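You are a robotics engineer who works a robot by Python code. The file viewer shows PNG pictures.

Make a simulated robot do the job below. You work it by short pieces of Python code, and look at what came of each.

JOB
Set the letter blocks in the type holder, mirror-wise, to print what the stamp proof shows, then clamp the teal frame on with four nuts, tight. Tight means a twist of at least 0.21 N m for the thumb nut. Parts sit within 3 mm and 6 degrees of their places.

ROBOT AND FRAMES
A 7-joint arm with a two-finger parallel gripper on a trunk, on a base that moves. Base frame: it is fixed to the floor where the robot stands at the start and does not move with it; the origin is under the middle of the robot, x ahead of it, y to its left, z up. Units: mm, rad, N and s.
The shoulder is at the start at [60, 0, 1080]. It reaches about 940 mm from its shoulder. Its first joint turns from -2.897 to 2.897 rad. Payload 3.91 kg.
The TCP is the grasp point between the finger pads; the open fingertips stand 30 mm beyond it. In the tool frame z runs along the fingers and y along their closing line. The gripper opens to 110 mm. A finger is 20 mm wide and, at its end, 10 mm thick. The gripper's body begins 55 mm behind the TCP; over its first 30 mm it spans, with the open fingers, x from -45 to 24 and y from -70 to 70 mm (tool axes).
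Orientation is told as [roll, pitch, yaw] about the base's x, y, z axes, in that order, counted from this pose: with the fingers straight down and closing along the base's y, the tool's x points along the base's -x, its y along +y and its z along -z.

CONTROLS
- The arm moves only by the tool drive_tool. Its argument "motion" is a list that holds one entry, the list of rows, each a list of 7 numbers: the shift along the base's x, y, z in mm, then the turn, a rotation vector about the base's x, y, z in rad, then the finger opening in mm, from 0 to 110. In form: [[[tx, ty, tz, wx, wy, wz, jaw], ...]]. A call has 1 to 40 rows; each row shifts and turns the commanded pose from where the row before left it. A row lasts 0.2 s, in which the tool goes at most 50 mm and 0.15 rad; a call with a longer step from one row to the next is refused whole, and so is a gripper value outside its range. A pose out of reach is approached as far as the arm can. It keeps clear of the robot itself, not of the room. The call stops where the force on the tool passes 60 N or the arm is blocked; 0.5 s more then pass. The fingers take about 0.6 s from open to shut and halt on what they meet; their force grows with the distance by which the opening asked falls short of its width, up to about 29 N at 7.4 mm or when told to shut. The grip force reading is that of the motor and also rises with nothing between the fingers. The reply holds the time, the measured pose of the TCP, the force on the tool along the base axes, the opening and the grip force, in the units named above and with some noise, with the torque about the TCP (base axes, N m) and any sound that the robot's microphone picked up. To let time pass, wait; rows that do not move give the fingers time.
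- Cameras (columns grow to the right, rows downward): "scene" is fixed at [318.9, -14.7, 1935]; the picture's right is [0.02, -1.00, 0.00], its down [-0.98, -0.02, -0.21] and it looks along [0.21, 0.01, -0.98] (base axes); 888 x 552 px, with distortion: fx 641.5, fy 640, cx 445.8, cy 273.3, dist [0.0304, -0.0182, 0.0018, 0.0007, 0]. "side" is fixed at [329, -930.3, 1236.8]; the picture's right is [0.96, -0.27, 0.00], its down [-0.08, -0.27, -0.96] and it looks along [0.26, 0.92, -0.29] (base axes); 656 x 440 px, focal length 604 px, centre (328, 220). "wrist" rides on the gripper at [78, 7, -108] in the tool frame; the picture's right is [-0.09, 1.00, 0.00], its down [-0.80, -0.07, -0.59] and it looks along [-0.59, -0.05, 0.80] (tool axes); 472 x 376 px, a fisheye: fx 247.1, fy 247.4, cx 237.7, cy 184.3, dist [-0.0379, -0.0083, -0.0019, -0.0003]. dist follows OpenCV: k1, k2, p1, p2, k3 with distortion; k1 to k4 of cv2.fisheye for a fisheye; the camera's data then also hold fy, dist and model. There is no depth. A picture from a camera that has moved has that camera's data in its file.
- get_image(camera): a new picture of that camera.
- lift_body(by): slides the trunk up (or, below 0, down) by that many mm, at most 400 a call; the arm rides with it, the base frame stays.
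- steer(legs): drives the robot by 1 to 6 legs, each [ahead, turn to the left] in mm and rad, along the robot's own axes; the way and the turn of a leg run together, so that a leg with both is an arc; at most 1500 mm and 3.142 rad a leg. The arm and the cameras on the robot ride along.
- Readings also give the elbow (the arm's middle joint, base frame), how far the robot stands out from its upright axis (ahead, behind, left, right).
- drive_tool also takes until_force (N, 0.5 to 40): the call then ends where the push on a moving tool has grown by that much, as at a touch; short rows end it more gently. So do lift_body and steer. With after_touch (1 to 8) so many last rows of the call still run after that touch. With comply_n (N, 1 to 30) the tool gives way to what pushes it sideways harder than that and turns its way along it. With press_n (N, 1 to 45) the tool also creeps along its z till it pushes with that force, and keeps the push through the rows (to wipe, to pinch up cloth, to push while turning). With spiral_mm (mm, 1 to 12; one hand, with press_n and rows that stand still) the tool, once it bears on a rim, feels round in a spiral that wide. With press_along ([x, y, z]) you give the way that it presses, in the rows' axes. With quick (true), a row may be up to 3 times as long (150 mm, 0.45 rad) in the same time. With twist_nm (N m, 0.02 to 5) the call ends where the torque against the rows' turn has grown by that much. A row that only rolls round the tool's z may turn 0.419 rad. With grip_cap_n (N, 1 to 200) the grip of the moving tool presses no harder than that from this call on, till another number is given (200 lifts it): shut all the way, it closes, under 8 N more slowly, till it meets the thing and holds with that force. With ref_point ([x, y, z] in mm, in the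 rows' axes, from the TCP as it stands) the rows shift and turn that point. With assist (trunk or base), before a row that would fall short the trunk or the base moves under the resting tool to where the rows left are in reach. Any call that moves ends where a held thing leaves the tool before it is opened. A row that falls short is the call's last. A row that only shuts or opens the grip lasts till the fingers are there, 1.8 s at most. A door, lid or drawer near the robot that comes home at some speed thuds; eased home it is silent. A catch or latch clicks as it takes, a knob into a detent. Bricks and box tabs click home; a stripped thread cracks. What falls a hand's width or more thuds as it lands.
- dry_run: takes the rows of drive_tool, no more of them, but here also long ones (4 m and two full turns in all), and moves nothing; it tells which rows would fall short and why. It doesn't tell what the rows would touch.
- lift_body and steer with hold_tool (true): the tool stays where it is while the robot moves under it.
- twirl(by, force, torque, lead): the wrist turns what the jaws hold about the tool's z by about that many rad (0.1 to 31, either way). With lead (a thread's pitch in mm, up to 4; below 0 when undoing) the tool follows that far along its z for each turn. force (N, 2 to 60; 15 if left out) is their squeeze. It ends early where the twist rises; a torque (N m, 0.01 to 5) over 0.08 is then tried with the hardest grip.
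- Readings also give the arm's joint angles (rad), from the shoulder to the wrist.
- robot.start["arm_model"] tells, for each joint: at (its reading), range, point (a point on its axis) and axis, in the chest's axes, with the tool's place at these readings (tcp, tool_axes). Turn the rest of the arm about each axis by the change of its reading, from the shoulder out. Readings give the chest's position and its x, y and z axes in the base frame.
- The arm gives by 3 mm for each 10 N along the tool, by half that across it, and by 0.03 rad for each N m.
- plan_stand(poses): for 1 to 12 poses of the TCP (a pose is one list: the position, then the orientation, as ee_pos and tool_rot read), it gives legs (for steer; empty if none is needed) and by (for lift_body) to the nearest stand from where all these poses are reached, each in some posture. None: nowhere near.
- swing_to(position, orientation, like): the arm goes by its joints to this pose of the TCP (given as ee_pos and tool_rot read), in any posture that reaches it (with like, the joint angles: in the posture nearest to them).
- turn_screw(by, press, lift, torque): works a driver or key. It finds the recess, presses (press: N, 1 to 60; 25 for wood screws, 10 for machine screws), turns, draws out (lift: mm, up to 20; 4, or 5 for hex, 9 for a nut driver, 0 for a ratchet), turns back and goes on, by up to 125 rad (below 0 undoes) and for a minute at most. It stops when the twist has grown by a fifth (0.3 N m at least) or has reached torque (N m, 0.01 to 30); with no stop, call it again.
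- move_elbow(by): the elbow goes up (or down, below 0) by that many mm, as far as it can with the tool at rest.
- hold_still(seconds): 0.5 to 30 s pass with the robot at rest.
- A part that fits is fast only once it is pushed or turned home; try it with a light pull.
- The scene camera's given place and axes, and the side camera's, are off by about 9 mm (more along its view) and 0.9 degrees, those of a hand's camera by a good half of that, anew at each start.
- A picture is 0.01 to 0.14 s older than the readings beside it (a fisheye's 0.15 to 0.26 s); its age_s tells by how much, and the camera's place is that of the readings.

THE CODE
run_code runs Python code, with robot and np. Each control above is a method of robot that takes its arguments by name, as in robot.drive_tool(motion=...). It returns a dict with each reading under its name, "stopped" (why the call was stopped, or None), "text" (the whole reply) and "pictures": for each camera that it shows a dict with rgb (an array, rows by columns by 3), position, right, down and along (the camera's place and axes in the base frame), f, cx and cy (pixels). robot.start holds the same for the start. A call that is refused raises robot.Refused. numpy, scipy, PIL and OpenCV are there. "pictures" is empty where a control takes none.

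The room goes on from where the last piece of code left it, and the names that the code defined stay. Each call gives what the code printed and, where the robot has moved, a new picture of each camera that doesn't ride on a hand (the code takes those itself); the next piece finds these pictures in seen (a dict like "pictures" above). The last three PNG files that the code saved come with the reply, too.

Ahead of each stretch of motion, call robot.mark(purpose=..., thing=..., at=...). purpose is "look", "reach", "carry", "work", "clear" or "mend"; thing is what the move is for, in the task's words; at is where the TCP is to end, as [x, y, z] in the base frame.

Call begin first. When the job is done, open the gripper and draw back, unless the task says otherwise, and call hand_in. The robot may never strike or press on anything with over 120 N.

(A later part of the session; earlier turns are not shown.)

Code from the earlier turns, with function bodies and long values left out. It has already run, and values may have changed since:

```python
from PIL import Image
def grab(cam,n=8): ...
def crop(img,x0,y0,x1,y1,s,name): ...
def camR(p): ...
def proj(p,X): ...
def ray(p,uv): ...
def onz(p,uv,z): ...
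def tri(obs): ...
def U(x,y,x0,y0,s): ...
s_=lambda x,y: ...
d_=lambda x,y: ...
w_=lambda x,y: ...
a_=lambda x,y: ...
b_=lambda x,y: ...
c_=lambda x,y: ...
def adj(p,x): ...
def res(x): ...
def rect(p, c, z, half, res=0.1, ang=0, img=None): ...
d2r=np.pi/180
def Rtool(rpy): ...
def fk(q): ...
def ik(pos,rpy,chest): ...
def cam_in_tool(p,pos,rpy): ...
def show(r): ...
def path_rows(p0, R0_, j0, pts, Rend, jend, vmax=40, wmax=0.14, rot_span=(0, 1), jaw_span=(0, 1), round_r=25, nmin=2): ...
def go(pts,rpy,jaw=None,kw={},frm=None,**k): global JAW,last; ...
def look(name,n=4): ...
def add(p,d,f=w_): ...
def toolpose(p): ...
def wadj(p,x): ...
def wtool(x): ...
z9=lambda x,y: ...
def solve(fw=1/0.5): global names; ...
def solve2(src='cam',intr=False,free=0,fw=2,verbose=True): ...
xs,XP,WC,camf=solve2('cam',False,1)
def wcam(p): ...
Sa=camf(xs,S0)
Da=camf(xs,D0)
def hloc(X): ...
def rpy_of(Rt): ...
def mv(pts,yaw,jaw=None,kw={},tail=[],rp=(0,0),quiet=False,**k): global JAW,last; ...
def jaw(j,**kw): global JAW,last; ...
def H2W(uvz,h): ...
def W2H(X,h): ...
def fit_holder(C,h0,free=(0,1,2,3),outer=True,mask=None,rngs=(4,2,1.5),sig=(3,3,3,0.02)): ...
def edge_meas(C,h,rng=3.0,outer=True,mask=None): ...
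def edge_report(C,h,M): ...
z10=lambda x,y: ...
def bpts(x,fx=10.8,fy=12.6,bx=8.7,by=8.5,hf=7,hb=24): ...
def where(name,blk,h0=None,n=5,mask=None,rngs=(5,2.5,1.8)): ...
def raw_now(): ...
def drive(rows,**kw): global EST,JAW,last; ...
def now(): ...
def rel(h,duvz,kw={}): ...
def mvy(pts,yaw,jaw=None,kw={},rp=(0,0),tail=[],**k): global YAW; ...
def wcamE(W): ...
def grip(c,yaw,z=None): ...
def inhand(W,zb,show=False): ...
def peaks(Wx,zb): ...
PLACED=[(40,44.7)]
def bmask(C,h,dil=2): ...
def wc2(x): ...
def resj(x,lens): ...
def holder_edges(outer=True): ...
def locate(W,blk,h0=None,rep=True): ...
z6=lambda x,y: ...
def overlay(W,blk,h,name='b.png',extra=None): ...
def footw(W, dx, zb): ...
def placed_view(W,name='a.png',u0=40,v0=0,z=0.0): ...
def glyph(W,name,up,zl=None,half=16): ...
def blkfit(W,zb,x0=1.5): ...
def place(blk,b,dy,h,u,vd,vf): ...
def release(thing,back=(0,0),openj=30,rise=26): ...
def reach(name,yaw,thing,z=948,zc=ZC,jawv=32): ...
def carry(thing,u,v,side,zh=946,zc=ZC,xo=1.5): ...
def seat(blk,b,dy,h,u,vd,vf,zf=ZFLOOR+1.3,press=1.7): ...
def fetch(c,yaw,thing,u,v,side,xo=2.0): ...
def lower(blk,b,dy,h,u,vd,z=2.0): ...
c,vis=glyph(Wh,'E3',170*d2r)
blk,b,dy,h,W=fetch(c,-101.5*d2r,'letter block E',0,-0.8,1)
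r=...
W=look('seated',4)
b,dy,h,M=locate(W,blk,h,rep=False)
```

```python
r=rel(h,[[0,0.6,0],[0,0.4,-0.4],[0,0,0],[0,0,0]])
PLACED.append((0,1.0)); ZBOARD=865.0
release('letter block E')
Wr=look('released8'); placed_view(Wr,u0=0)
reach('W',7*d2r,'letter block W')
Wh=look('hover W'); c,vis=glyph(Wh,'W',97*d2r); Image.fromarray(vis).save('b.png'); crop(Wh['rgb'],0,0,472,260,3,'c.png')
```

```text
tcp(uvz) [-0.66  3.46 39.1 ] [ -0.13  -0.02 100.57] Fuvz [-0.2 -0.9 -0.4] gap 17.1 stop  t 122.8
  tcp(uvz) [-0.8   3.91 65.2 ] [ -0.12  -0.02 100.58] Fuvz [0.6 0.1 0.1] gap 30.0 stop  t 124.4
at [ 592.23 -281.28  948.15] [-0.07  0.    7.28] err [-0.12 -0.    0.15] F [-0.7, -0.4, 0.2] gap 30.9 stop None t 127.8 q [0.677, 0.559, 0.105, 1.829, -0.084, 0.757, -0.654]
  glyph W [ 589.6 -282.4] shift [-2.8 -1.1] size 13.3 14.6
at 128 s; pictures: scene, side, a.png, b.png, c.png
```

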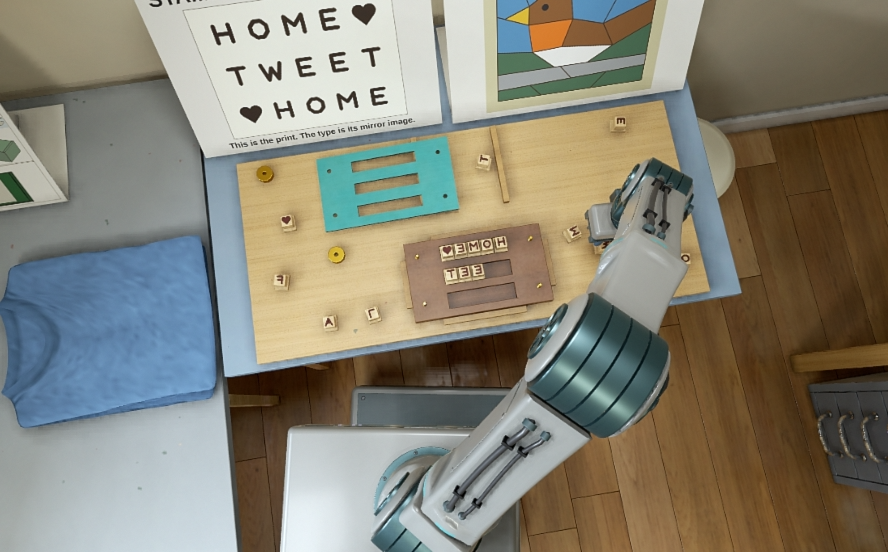

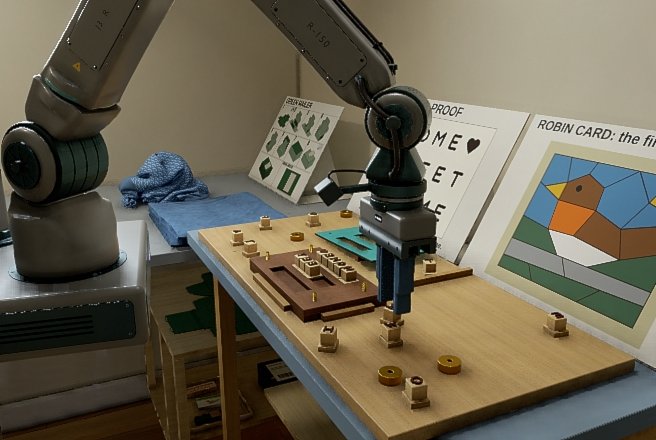

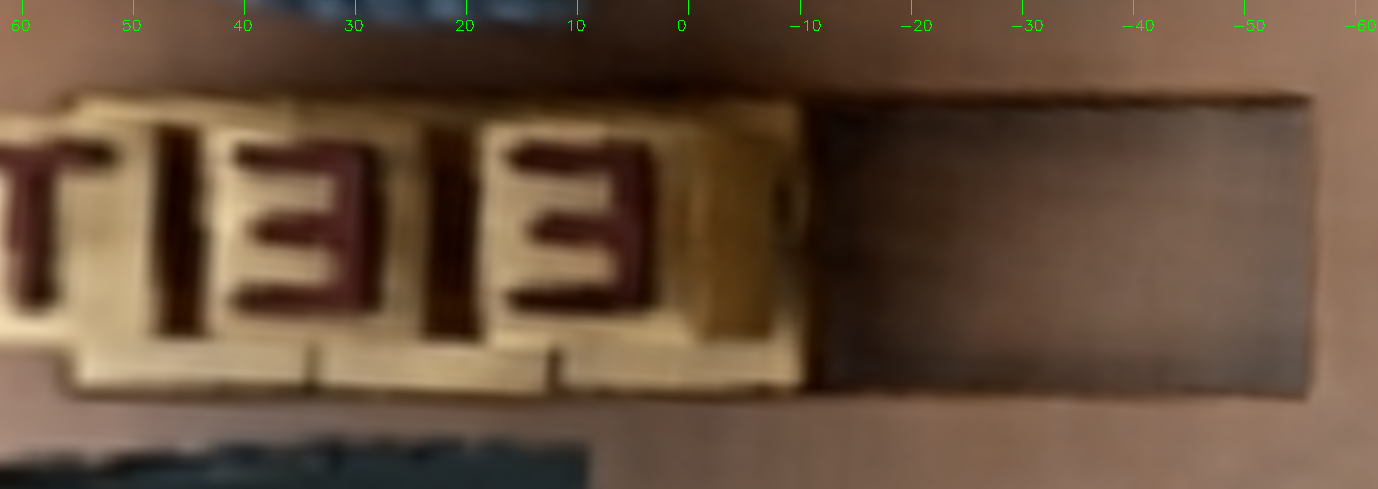

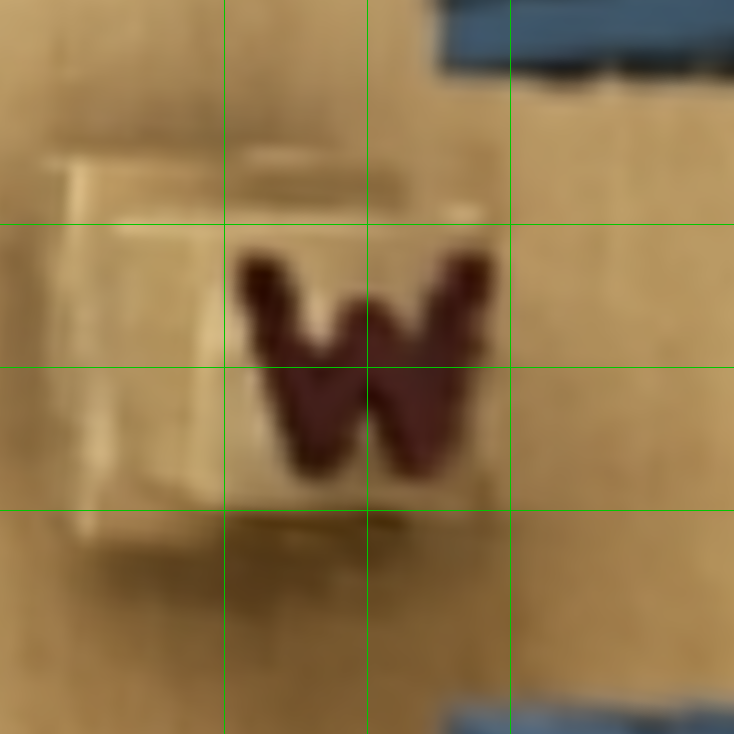

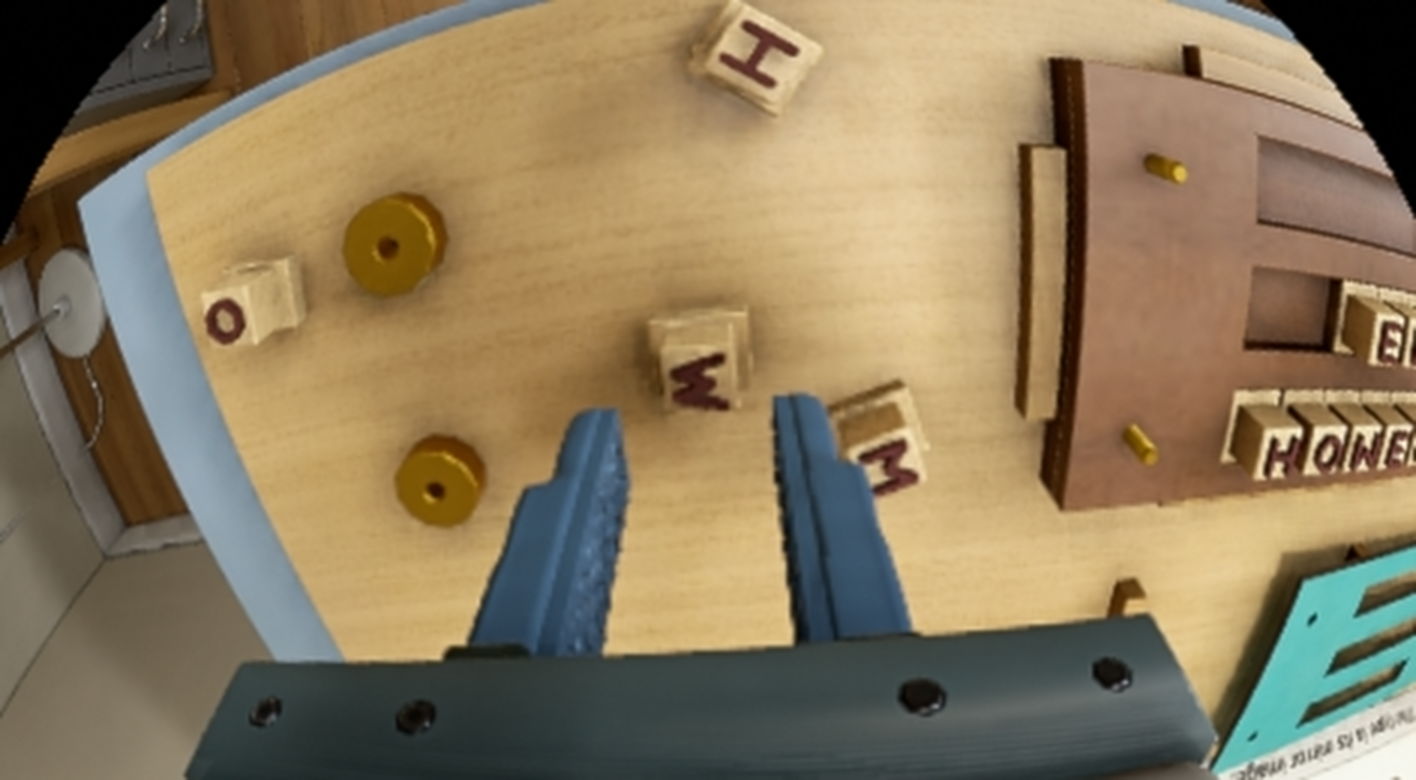

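```python
XOFF=3.0
blk,b,dy,h,W=fetch(c,7.5*d2r,'letter block W',0,-23.5,-1)
if abs(b[0])<3.5 and abs(b[1]+23)<3.5 and -0.5<blk[0]<5:
    b,dy,h,W=place(blk,b,dy,h,0.15,-22.7,-21.3)
```

```text
at [ 592.57 -282.08  911.74] [-0.09  0.07  7.45] err [ 0.03 -0.04 -0.26] F [-0.6, -0.1, 0.5] gap 17.0 stop None t 129.5 q [0.67, 0.627, 0.096, 1.843, -0.093, 0.677, -0.649]
  in hand x 1.1 foot width 25.72 y -0.48 z 46.7
at [545.04 -97.37 954.69] [ -0.02  -0.05 -79.6 ] err [-0.16 -0.69  0.69] F [0.2, 0.2, -0.9] gap 17.0 stop None t 133.4 q [0.072, 0.318, -0.211, 2.238, 0.113, 0.599, 1.023]
  in hand x 1.25 foot width 26.34 y -0.85 z 46.7
  holder [539.5  -73.21 883.56] 10.62 296 0.13 block uvz [  0.52 -24.26  24.97] yaw -0.17
{4: (1, 0.01), 8: (41, -0.05), 9: (55, -0.04), 10: (12, 0.06), 11: (2, 0.08), 12: (90, 0.01), 13: (87, -0.01), 15: (8, 0.09)}
  tcp(uvz) [ -0.54 -24.47  48.29] [ -0.04  -0.09 -79.59] Fuvz [-0.2 -0.3 -0.3] gap 17.0 stop  t 134.7
  holder [538.84 -72.59 882.63] 10.57 278 0.14 block uvz [  0.98 -22.44   1.51] yaw -0.11
  tcp(uvz) [ -1.32 -23.02  38.78] [ -0.02  -0.24 -79.65] Fuvz [ 1.3 -2.3  1.1] gap 17.0 stop  t 137.3
  holder [539.15 -72.53 883.73] 10.53 268 0.12 block uvz [ -0.04 -21.33  -8.22] yaw -0.19
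at 137 s; pictures: scene, side, a.png, c.png, b.png
```

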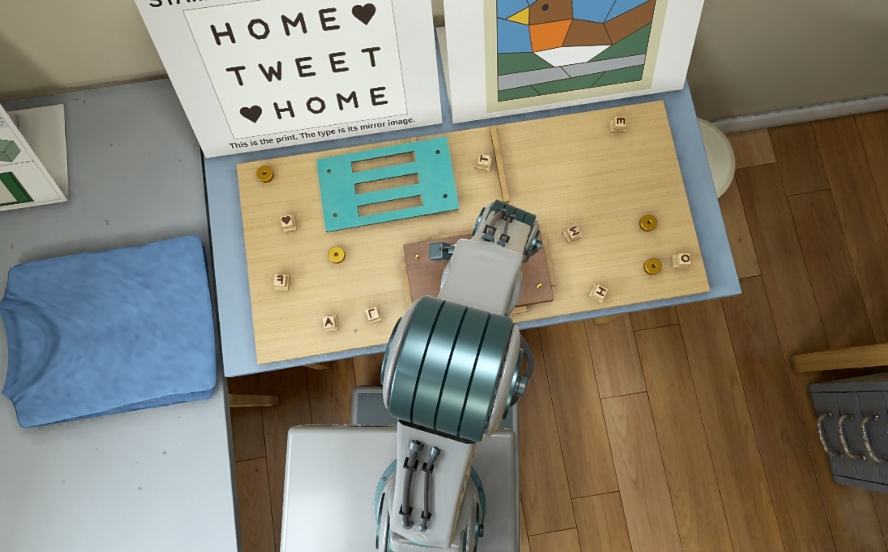

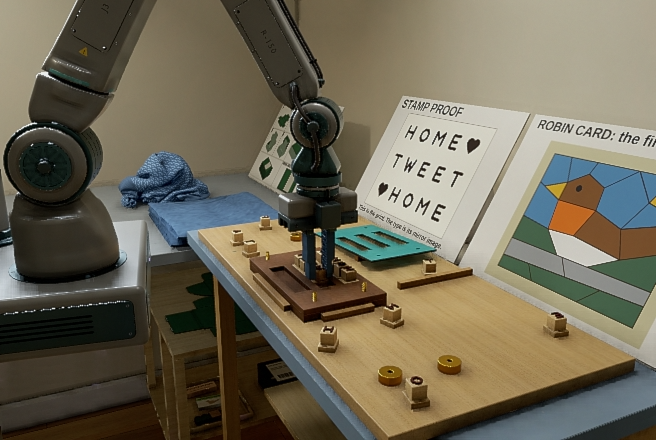

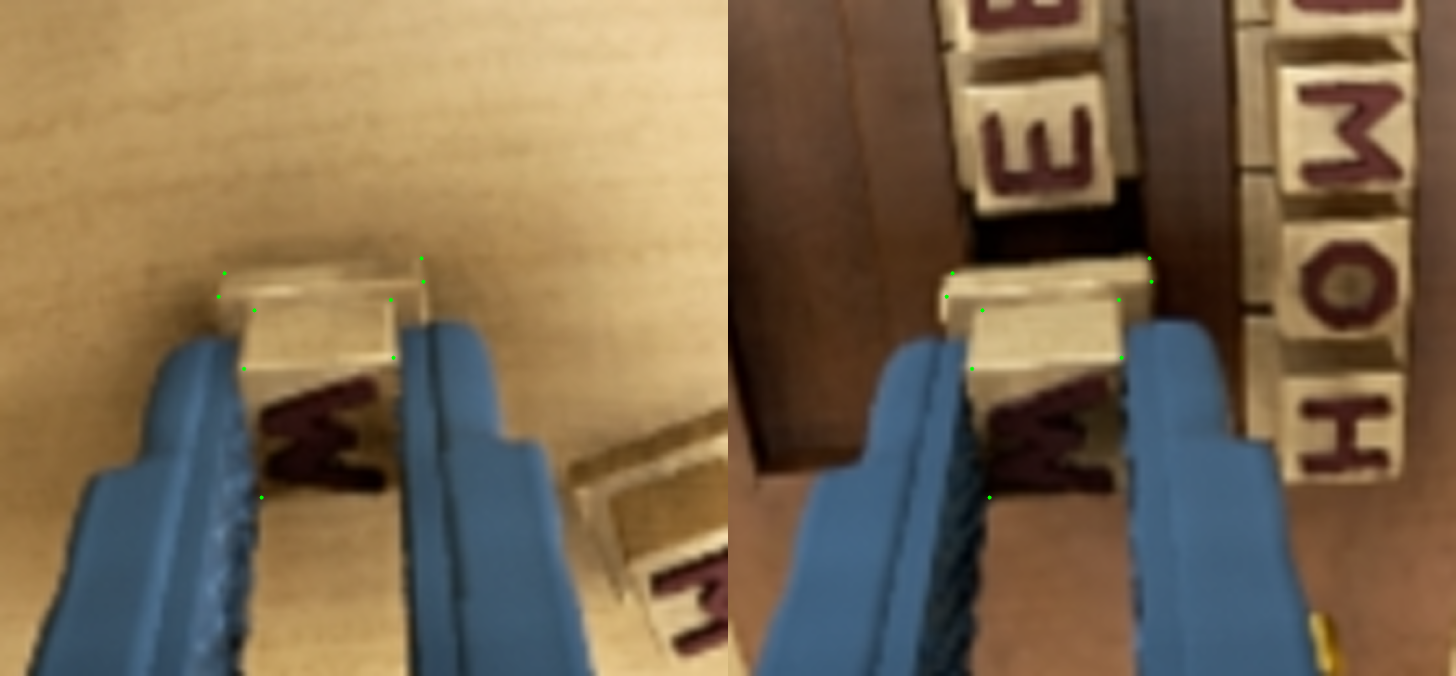

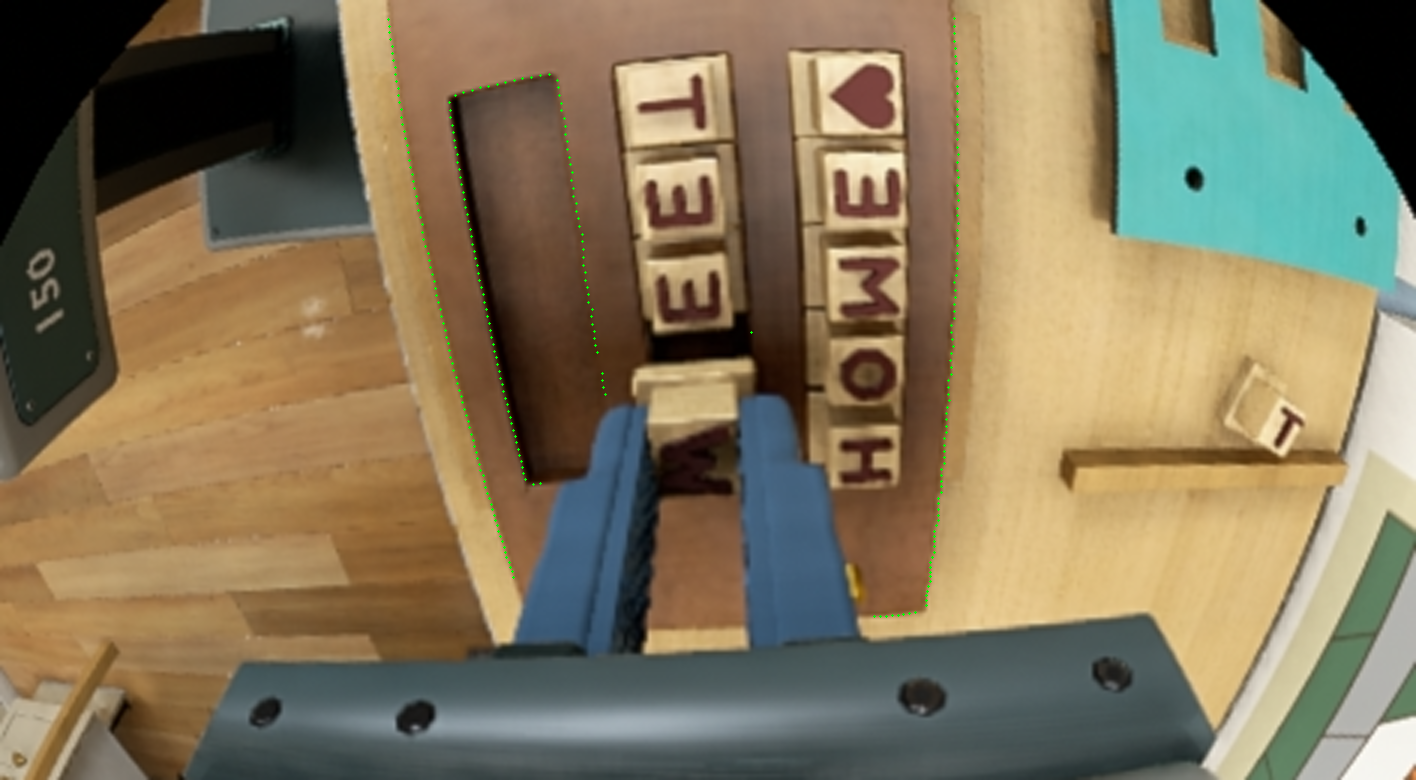

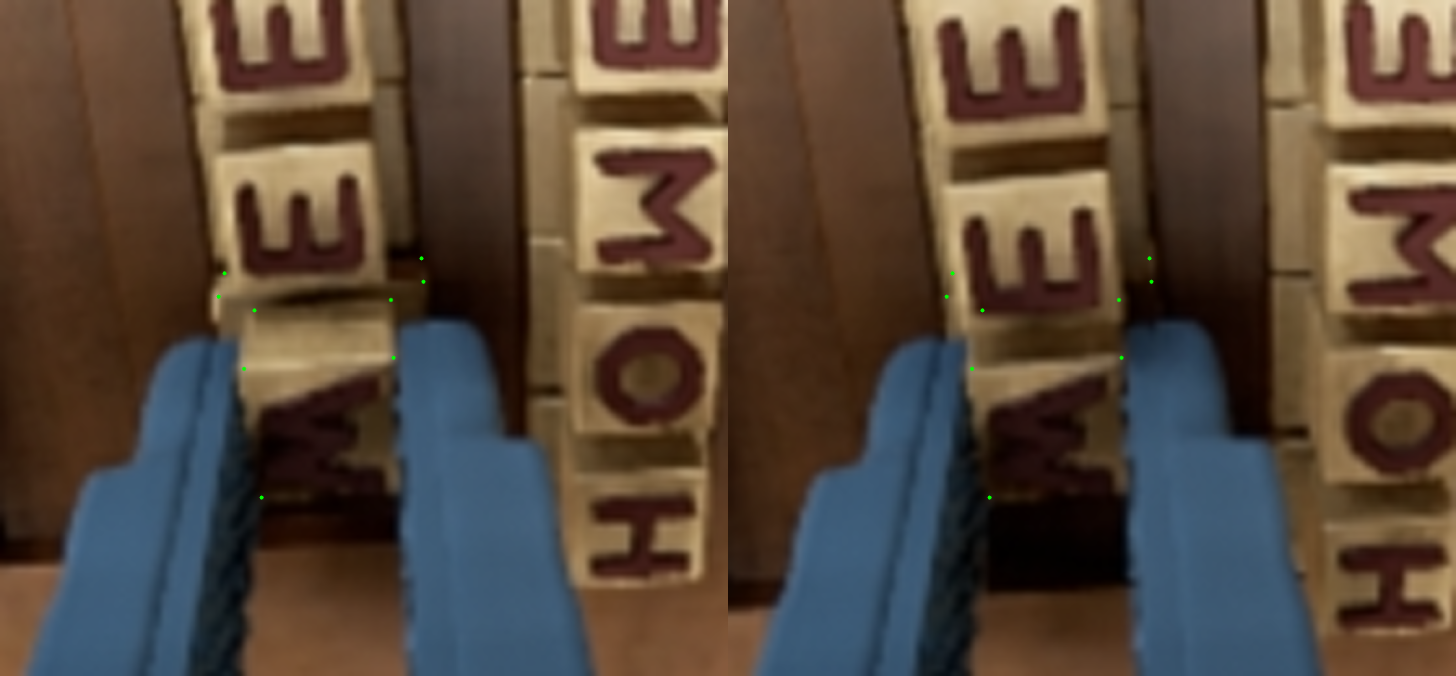

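```python
PLACED.append((0,-21.2))
release('letter block W',back=(0.2,-0.4))
Wr=look('released9'); placed_view(Wr,u0=0)
reach('T1',-12*d2r,'letter block T',jawv=26)
Wh=look('hover T1'); c,vis=glyph(Wh,'T1',78*d2r); Image.fromarray(vis).save('b.png'); crop(Wh['rgb'],0,0,472,260,3,'c.png')
print(tri([(Sa,b_(245,558)),(Da,d_(1021,500))]),tri([(Sa,b_(178,178)),(Da,d_(1456,414))]),tri([(Sa,b_(219,561)),(Da,d_(1003,489))]))
```

```text
tcp(uvz) [ -1.18 -23.73  65.18] [  0.03  -0.25 -79.66] Fuvz [ 0.3 -0.6  0.1] gap 30.0 stop  t 138.9
at [735.64 -79.02 947.37] [ -0.16  -0.18 -12.01] err [-0.25  0.12 -0.63] F [0.5, -0.6, 0.0] gap 26.5 stop None t 141.5 q [0.204, 0.689, 0.094, 1.588, -0.084, 0.866, 0.133]
  glyph T1 [733.8 -80.8] shift [-2.1 -1.6] size 12.7 11.4
(array([ 667.15793196, -123.2433302 ,  875.40507843]), [array([ 0.1, -0.3]), array([-0.3,  0.1])]) (array([804.12599301, -99.22556337, 876.16328555]), [array([-0., -0.]), array([-0.,  0.])]) (array([ 665.81584748, -114.37986503,  875.16672218]), [array([ 0. , -0.2]), array([-0.2,  0.1])])
at 142 s; pictures: scene, side, a.png, b.png, c.png
```

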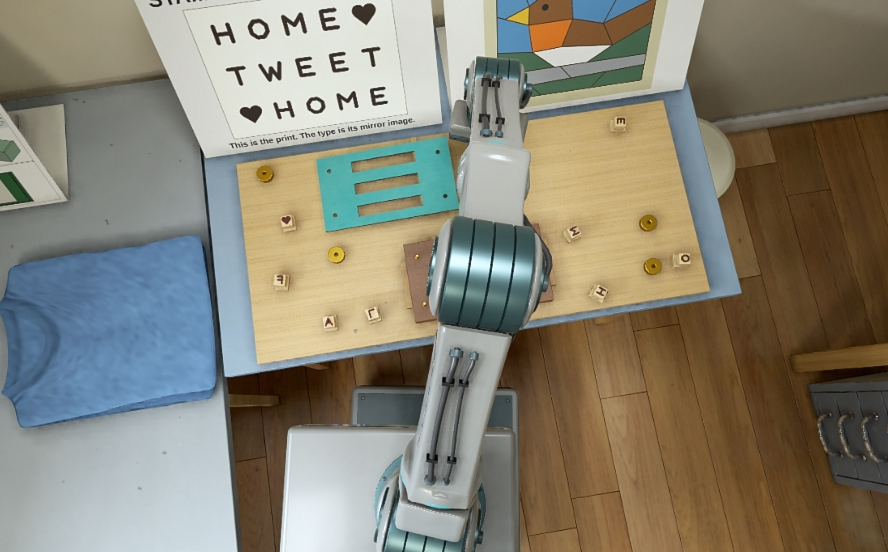

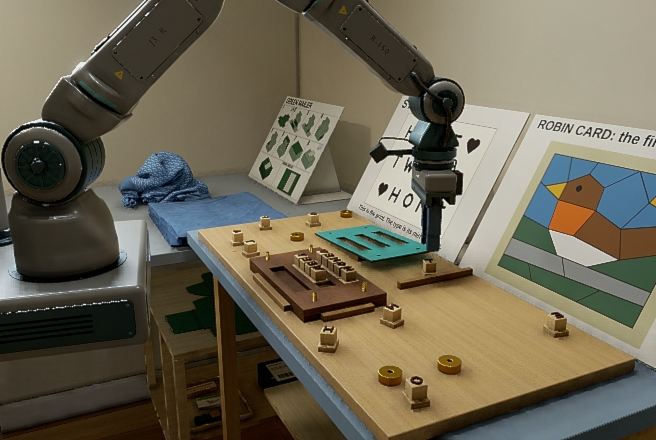

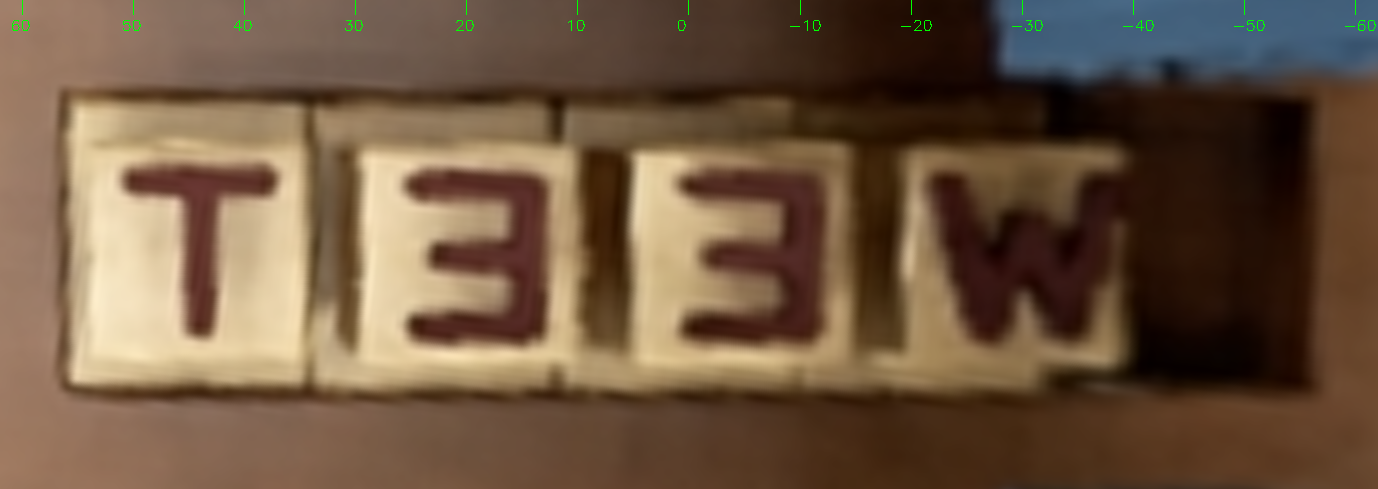

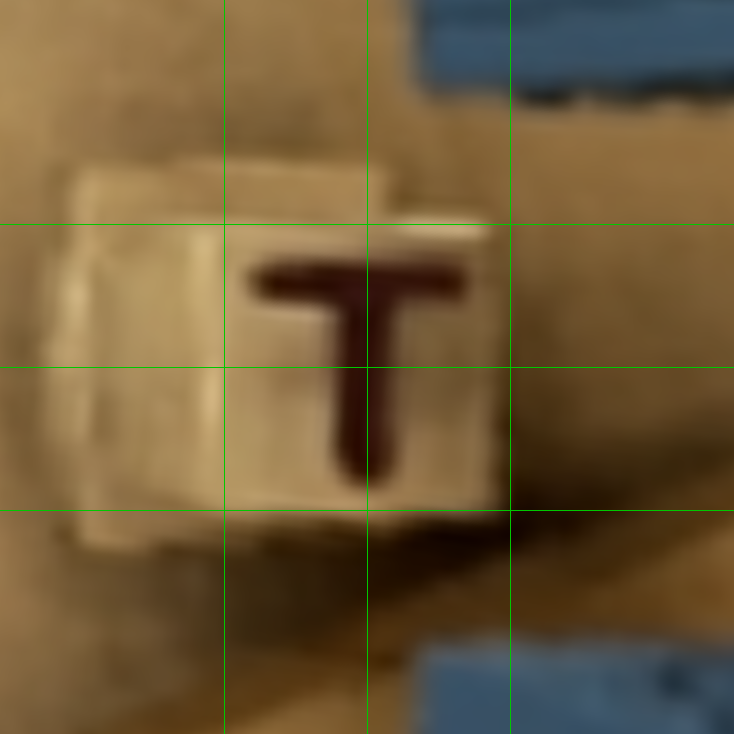

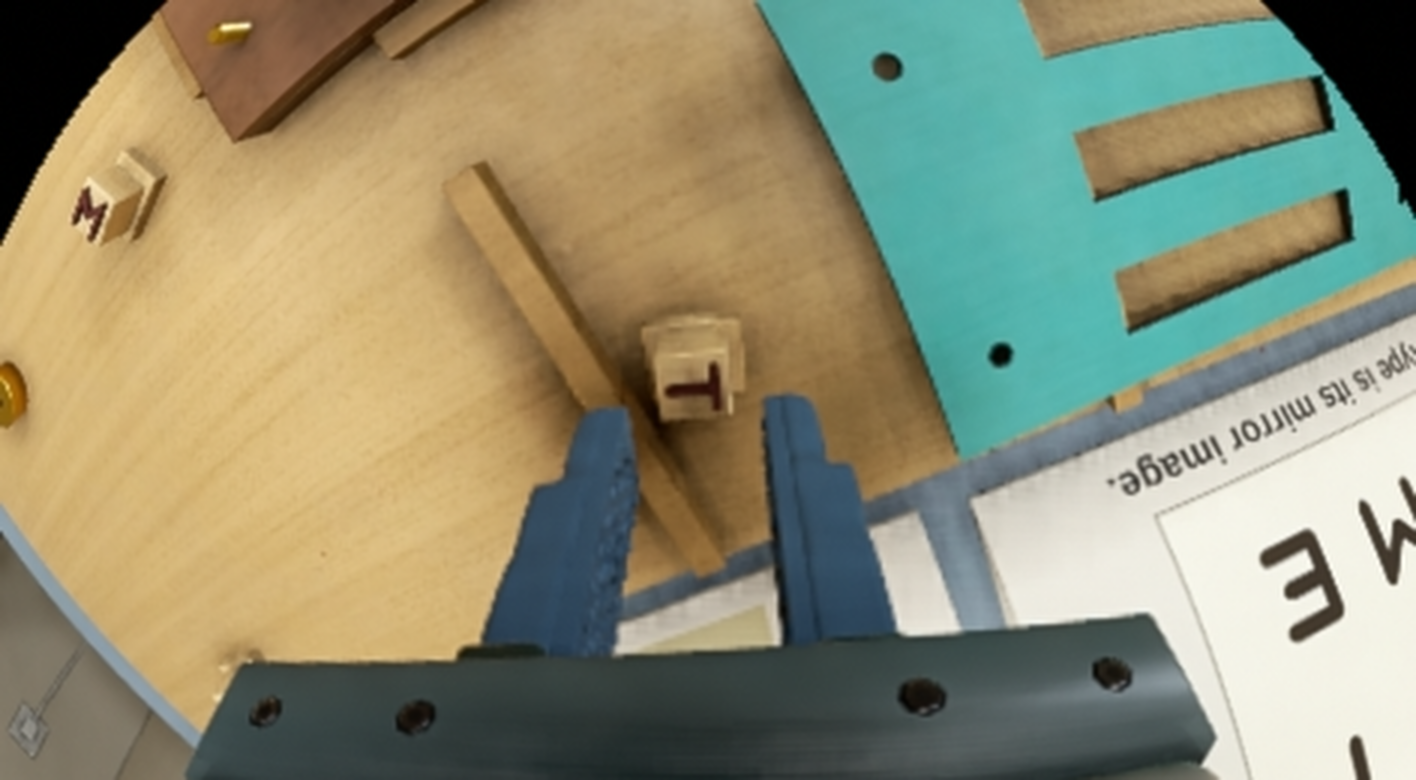

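```python
ZG=915
blk,b,dy,h,W=fetch(c,-12*d2r,'letter block T',0,-44.8,-1); ZG=912
if abs(b[0])<3.5 and abs(b[1]+44.4)<3.5 and -0.5<blk[0]<5:
    b,dy,h,W=lower(blk,b,dy,h,0.35,-44.4); overlay(W,blk,h,'b.png')
```

```text
at [736.7  -81.27 914.81] [ -0.21  -0.27 -12.05] err [ 0.01  0.13 -0.19] F [0.0, 1.0, 0.2] gap 16.9 stop None t 143.4 q [0.202, 0.742, 0.087, 1.595, -0.087, 0.803, 0.133]
  in hand x 0.1 foot width 25.75 y -0.71 z 49.8
at [ 548.69 -117.55  954.32] [ -0.08   0.16 -79.46] err [-0.36  0.08  0.32] F [-0.1, 0.3, -0.9] gap 16.9 stop None t 146.5 q [0.124, 0.34, -0.209, 2.208, 0.126, 0.607, 0.962]
  in hand x 0.1 foot width 26.02 y -0.87 z 49.8
  holder [538.57 -72.13 883.62] 10.63 297 0.13 block uvz [  1.3  -46.28  21.54] yaw -0.08
{1: (2, -0.07), 5: (1, 0.1), 8: (50, -0.1), 9: (55, -0.07), 10: (3, 0.17), 11: (9, 0.05), 12: (80, 0.02), 13: (88, 0.03), 15: (9, -0.0)}
  tcp(uvz) [ -1.05 -44.99  51.59] [ -0.07   0.22 -79.46] Fuvz [-0.2  0.1 -0.3] gap 16.9 stop  t 147.8
  holder [539.01 -71.32 884.49] 10.6 287 0.17 block uvz [  0.12 -45.34   1.72] yaw -0.05
at 148 s; pictures: scene, side, a.png, c.png, b.png
```

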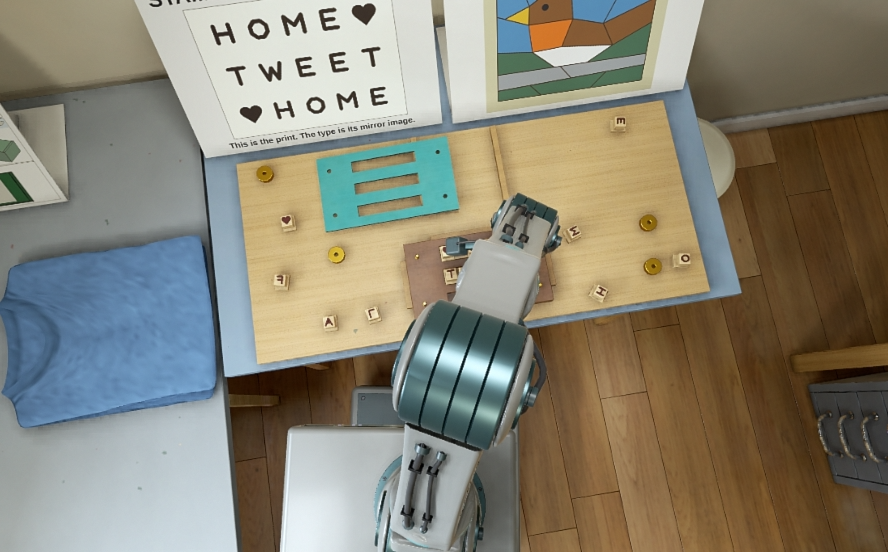

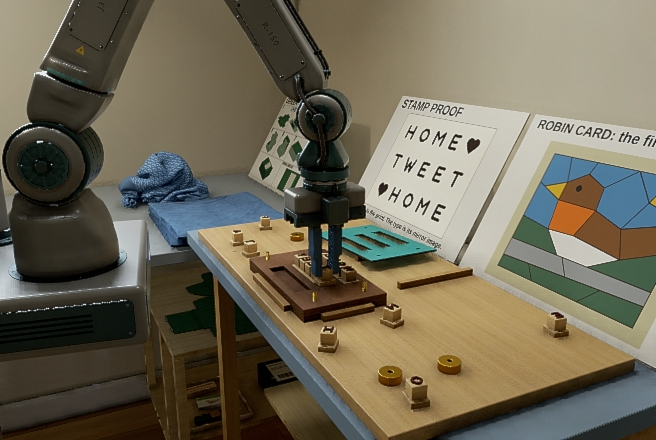

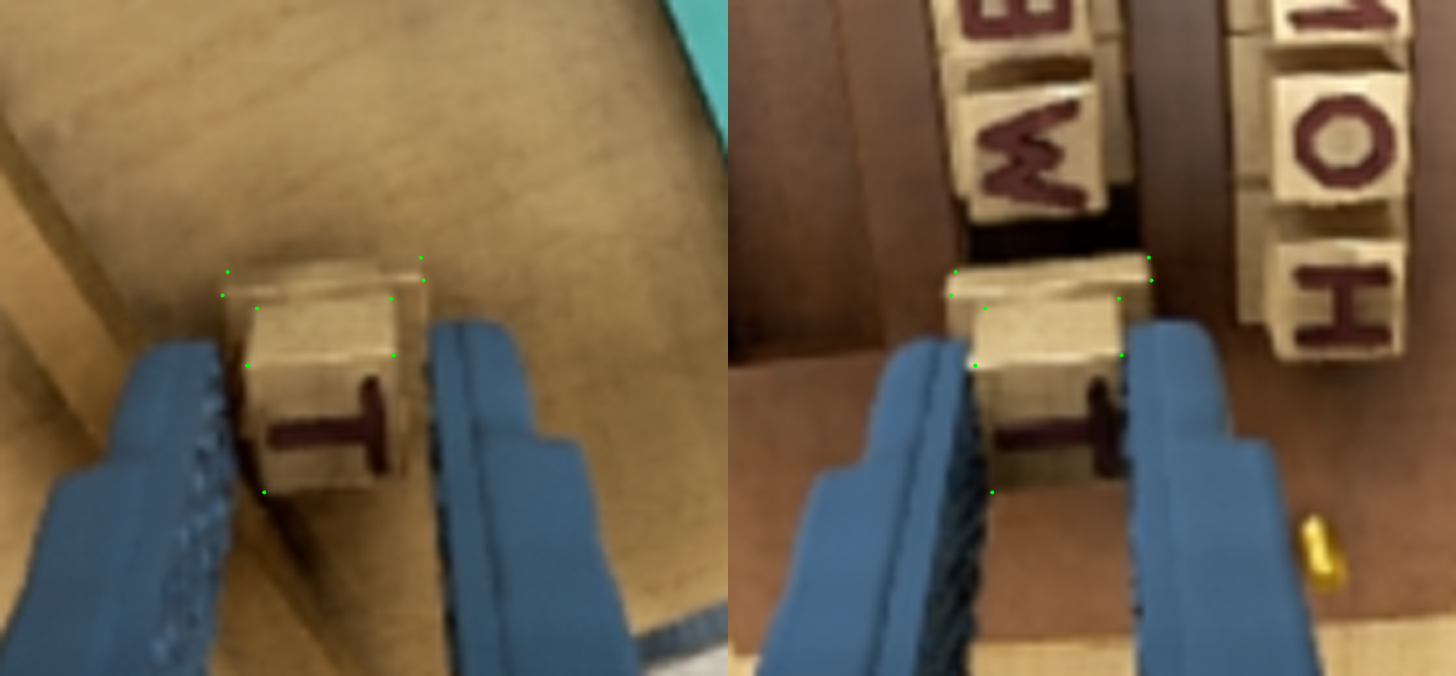

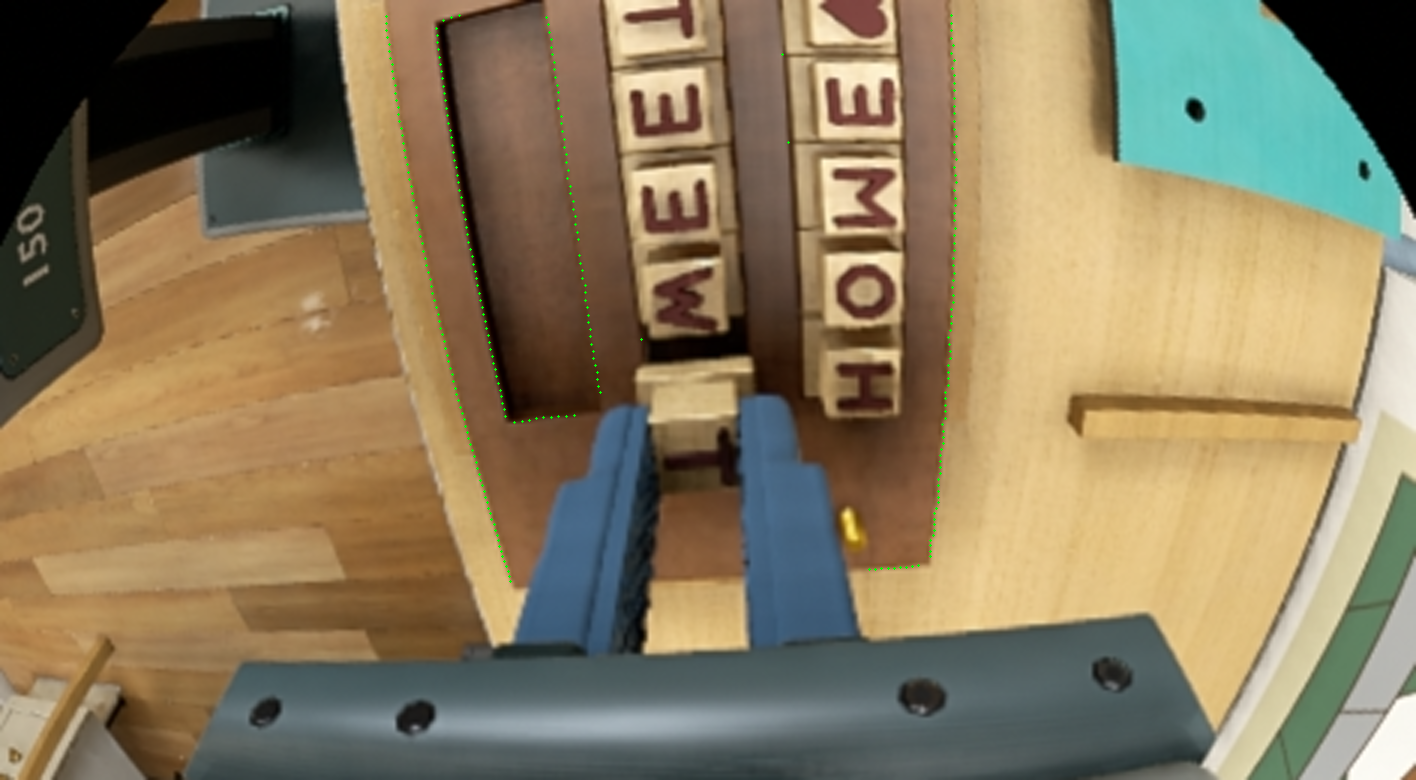

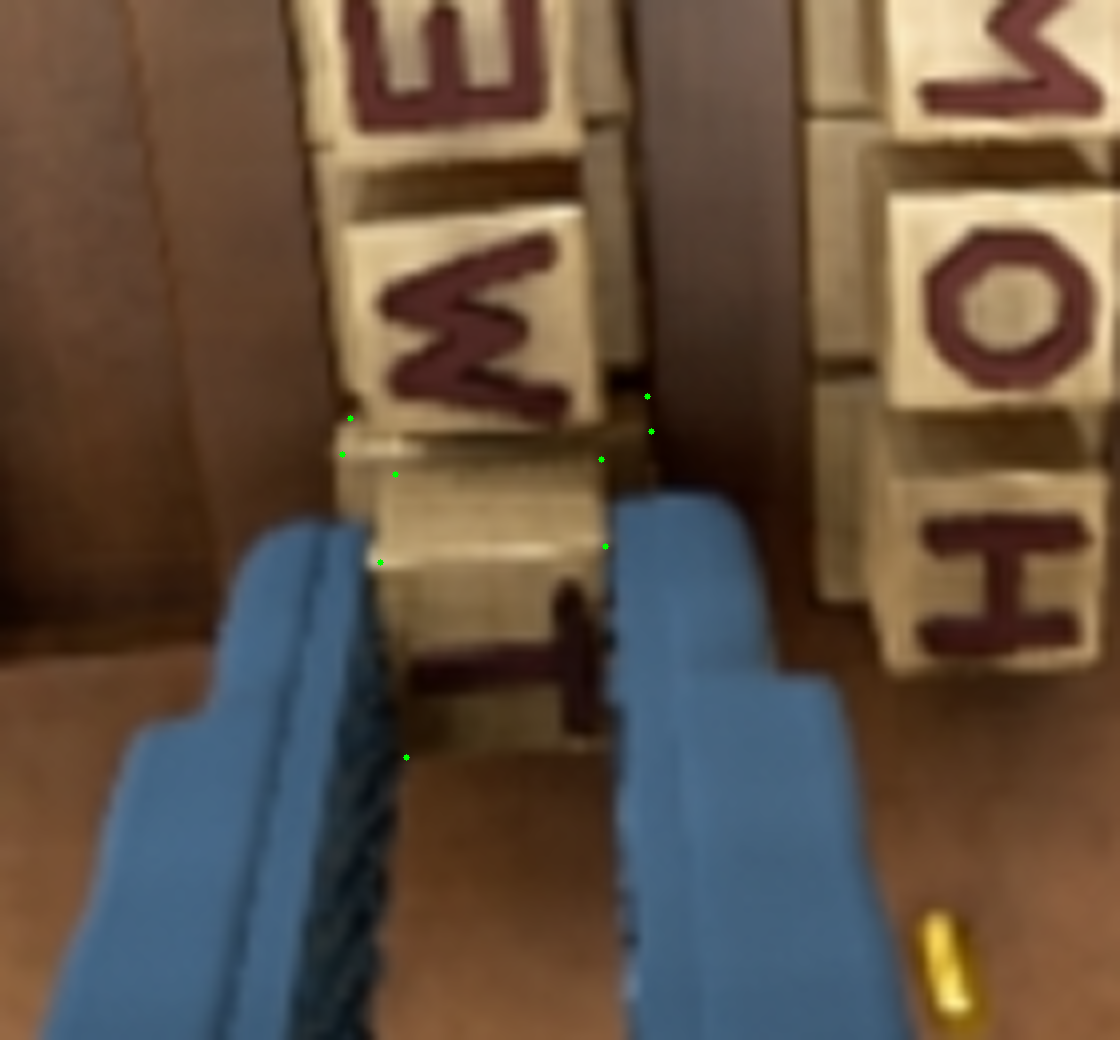

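```python
b,dy,h,W,r=seat(blk,b,dy,h,0.38,-44.35,-44.35,press=2.0); overlay(W,blk,h)
```

```text
tcp(uvz) [ -0.76 -44.03  41.63] [  0.02   0.11 -79.47] Fuvz [-0.4  0.1  2.9] gap 16.9 stop  t 150.0
  holder [539.74 -71.56 882.77] 10.57 277 0.17 block uvz [  0.52 -43.88  -7.34] yaw -0.03
at 150 s; pictures: scene, side, b.png
```

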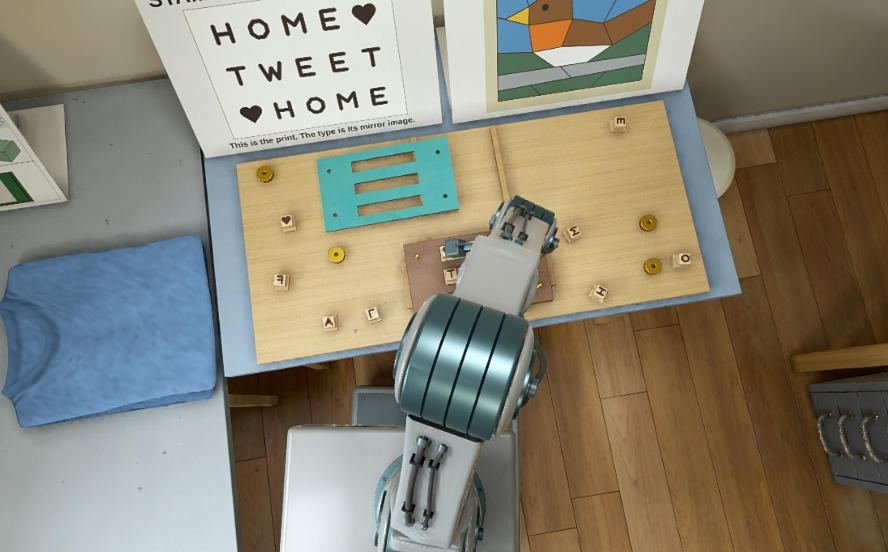

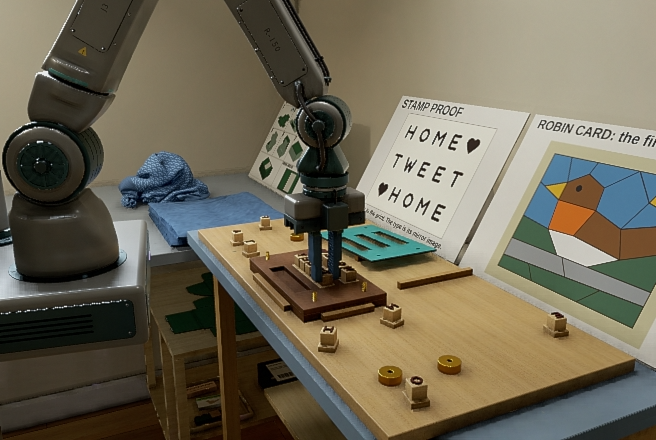

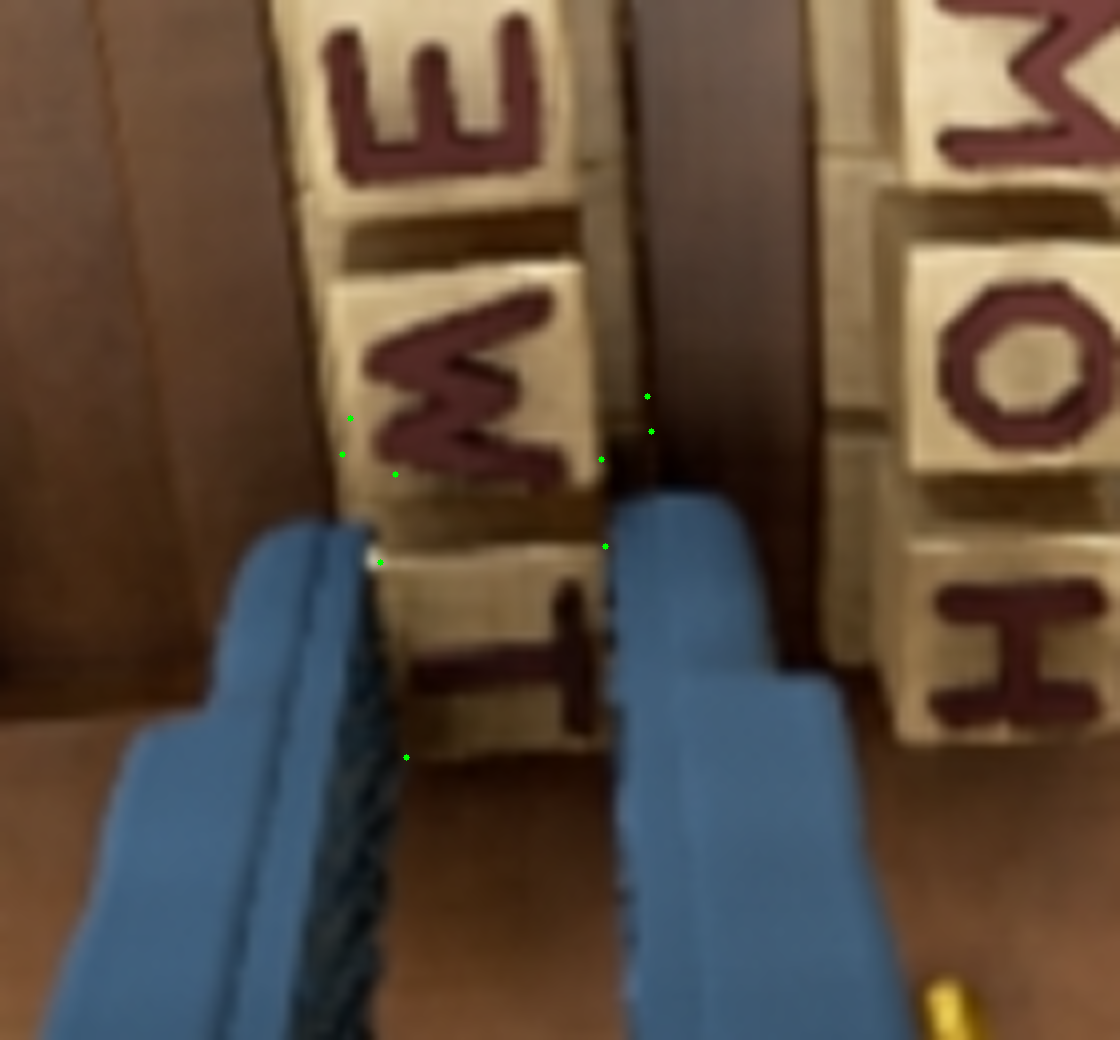

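```python
PLACED.append((0,-44.0))
release('letter block T')
Wr=look('released10'); placed_view(Wr,u0=0)
p,a=now(); c=XP['E4']; print(robot.dry_run(motion=[[[c[0]-p[0],c[1]-p[1],968-p[2],0,0,-a[2],32],[1,0,-56,0,0,0,32]]])['text'])
reach('E4',0,'letter block E')
Wh=look('hover E4'); c,vis=glyph(Wh,'E4',90*d2r); Image.fromarray(vis).save('b.png')
```

```text
tcp(uvz) [ -0.79 -43.95  67.67] [  0.03   0.08 -79.39] Fuvz [-0.5  0.5  0.3] gap 30.5 stop  t 151.4
every row is in reach
at [ 811.29 -313.42  948.2 ] [ 0.04  0.23 -0.12] err [-0.07  0.1   0.2 ] F [0.2, -0.6, -0.1] gap 30.9 stop None t 154.5 q [0.489, 1.124, 0.084, 0.716, -0.08, 1.307, -0.428]
  glyph E4 [ 809.9 -316.2] shift [-1.5 -2.7] size 13.2 10.3
at 154 s; pictures: scene, side, a.png, b.png
```

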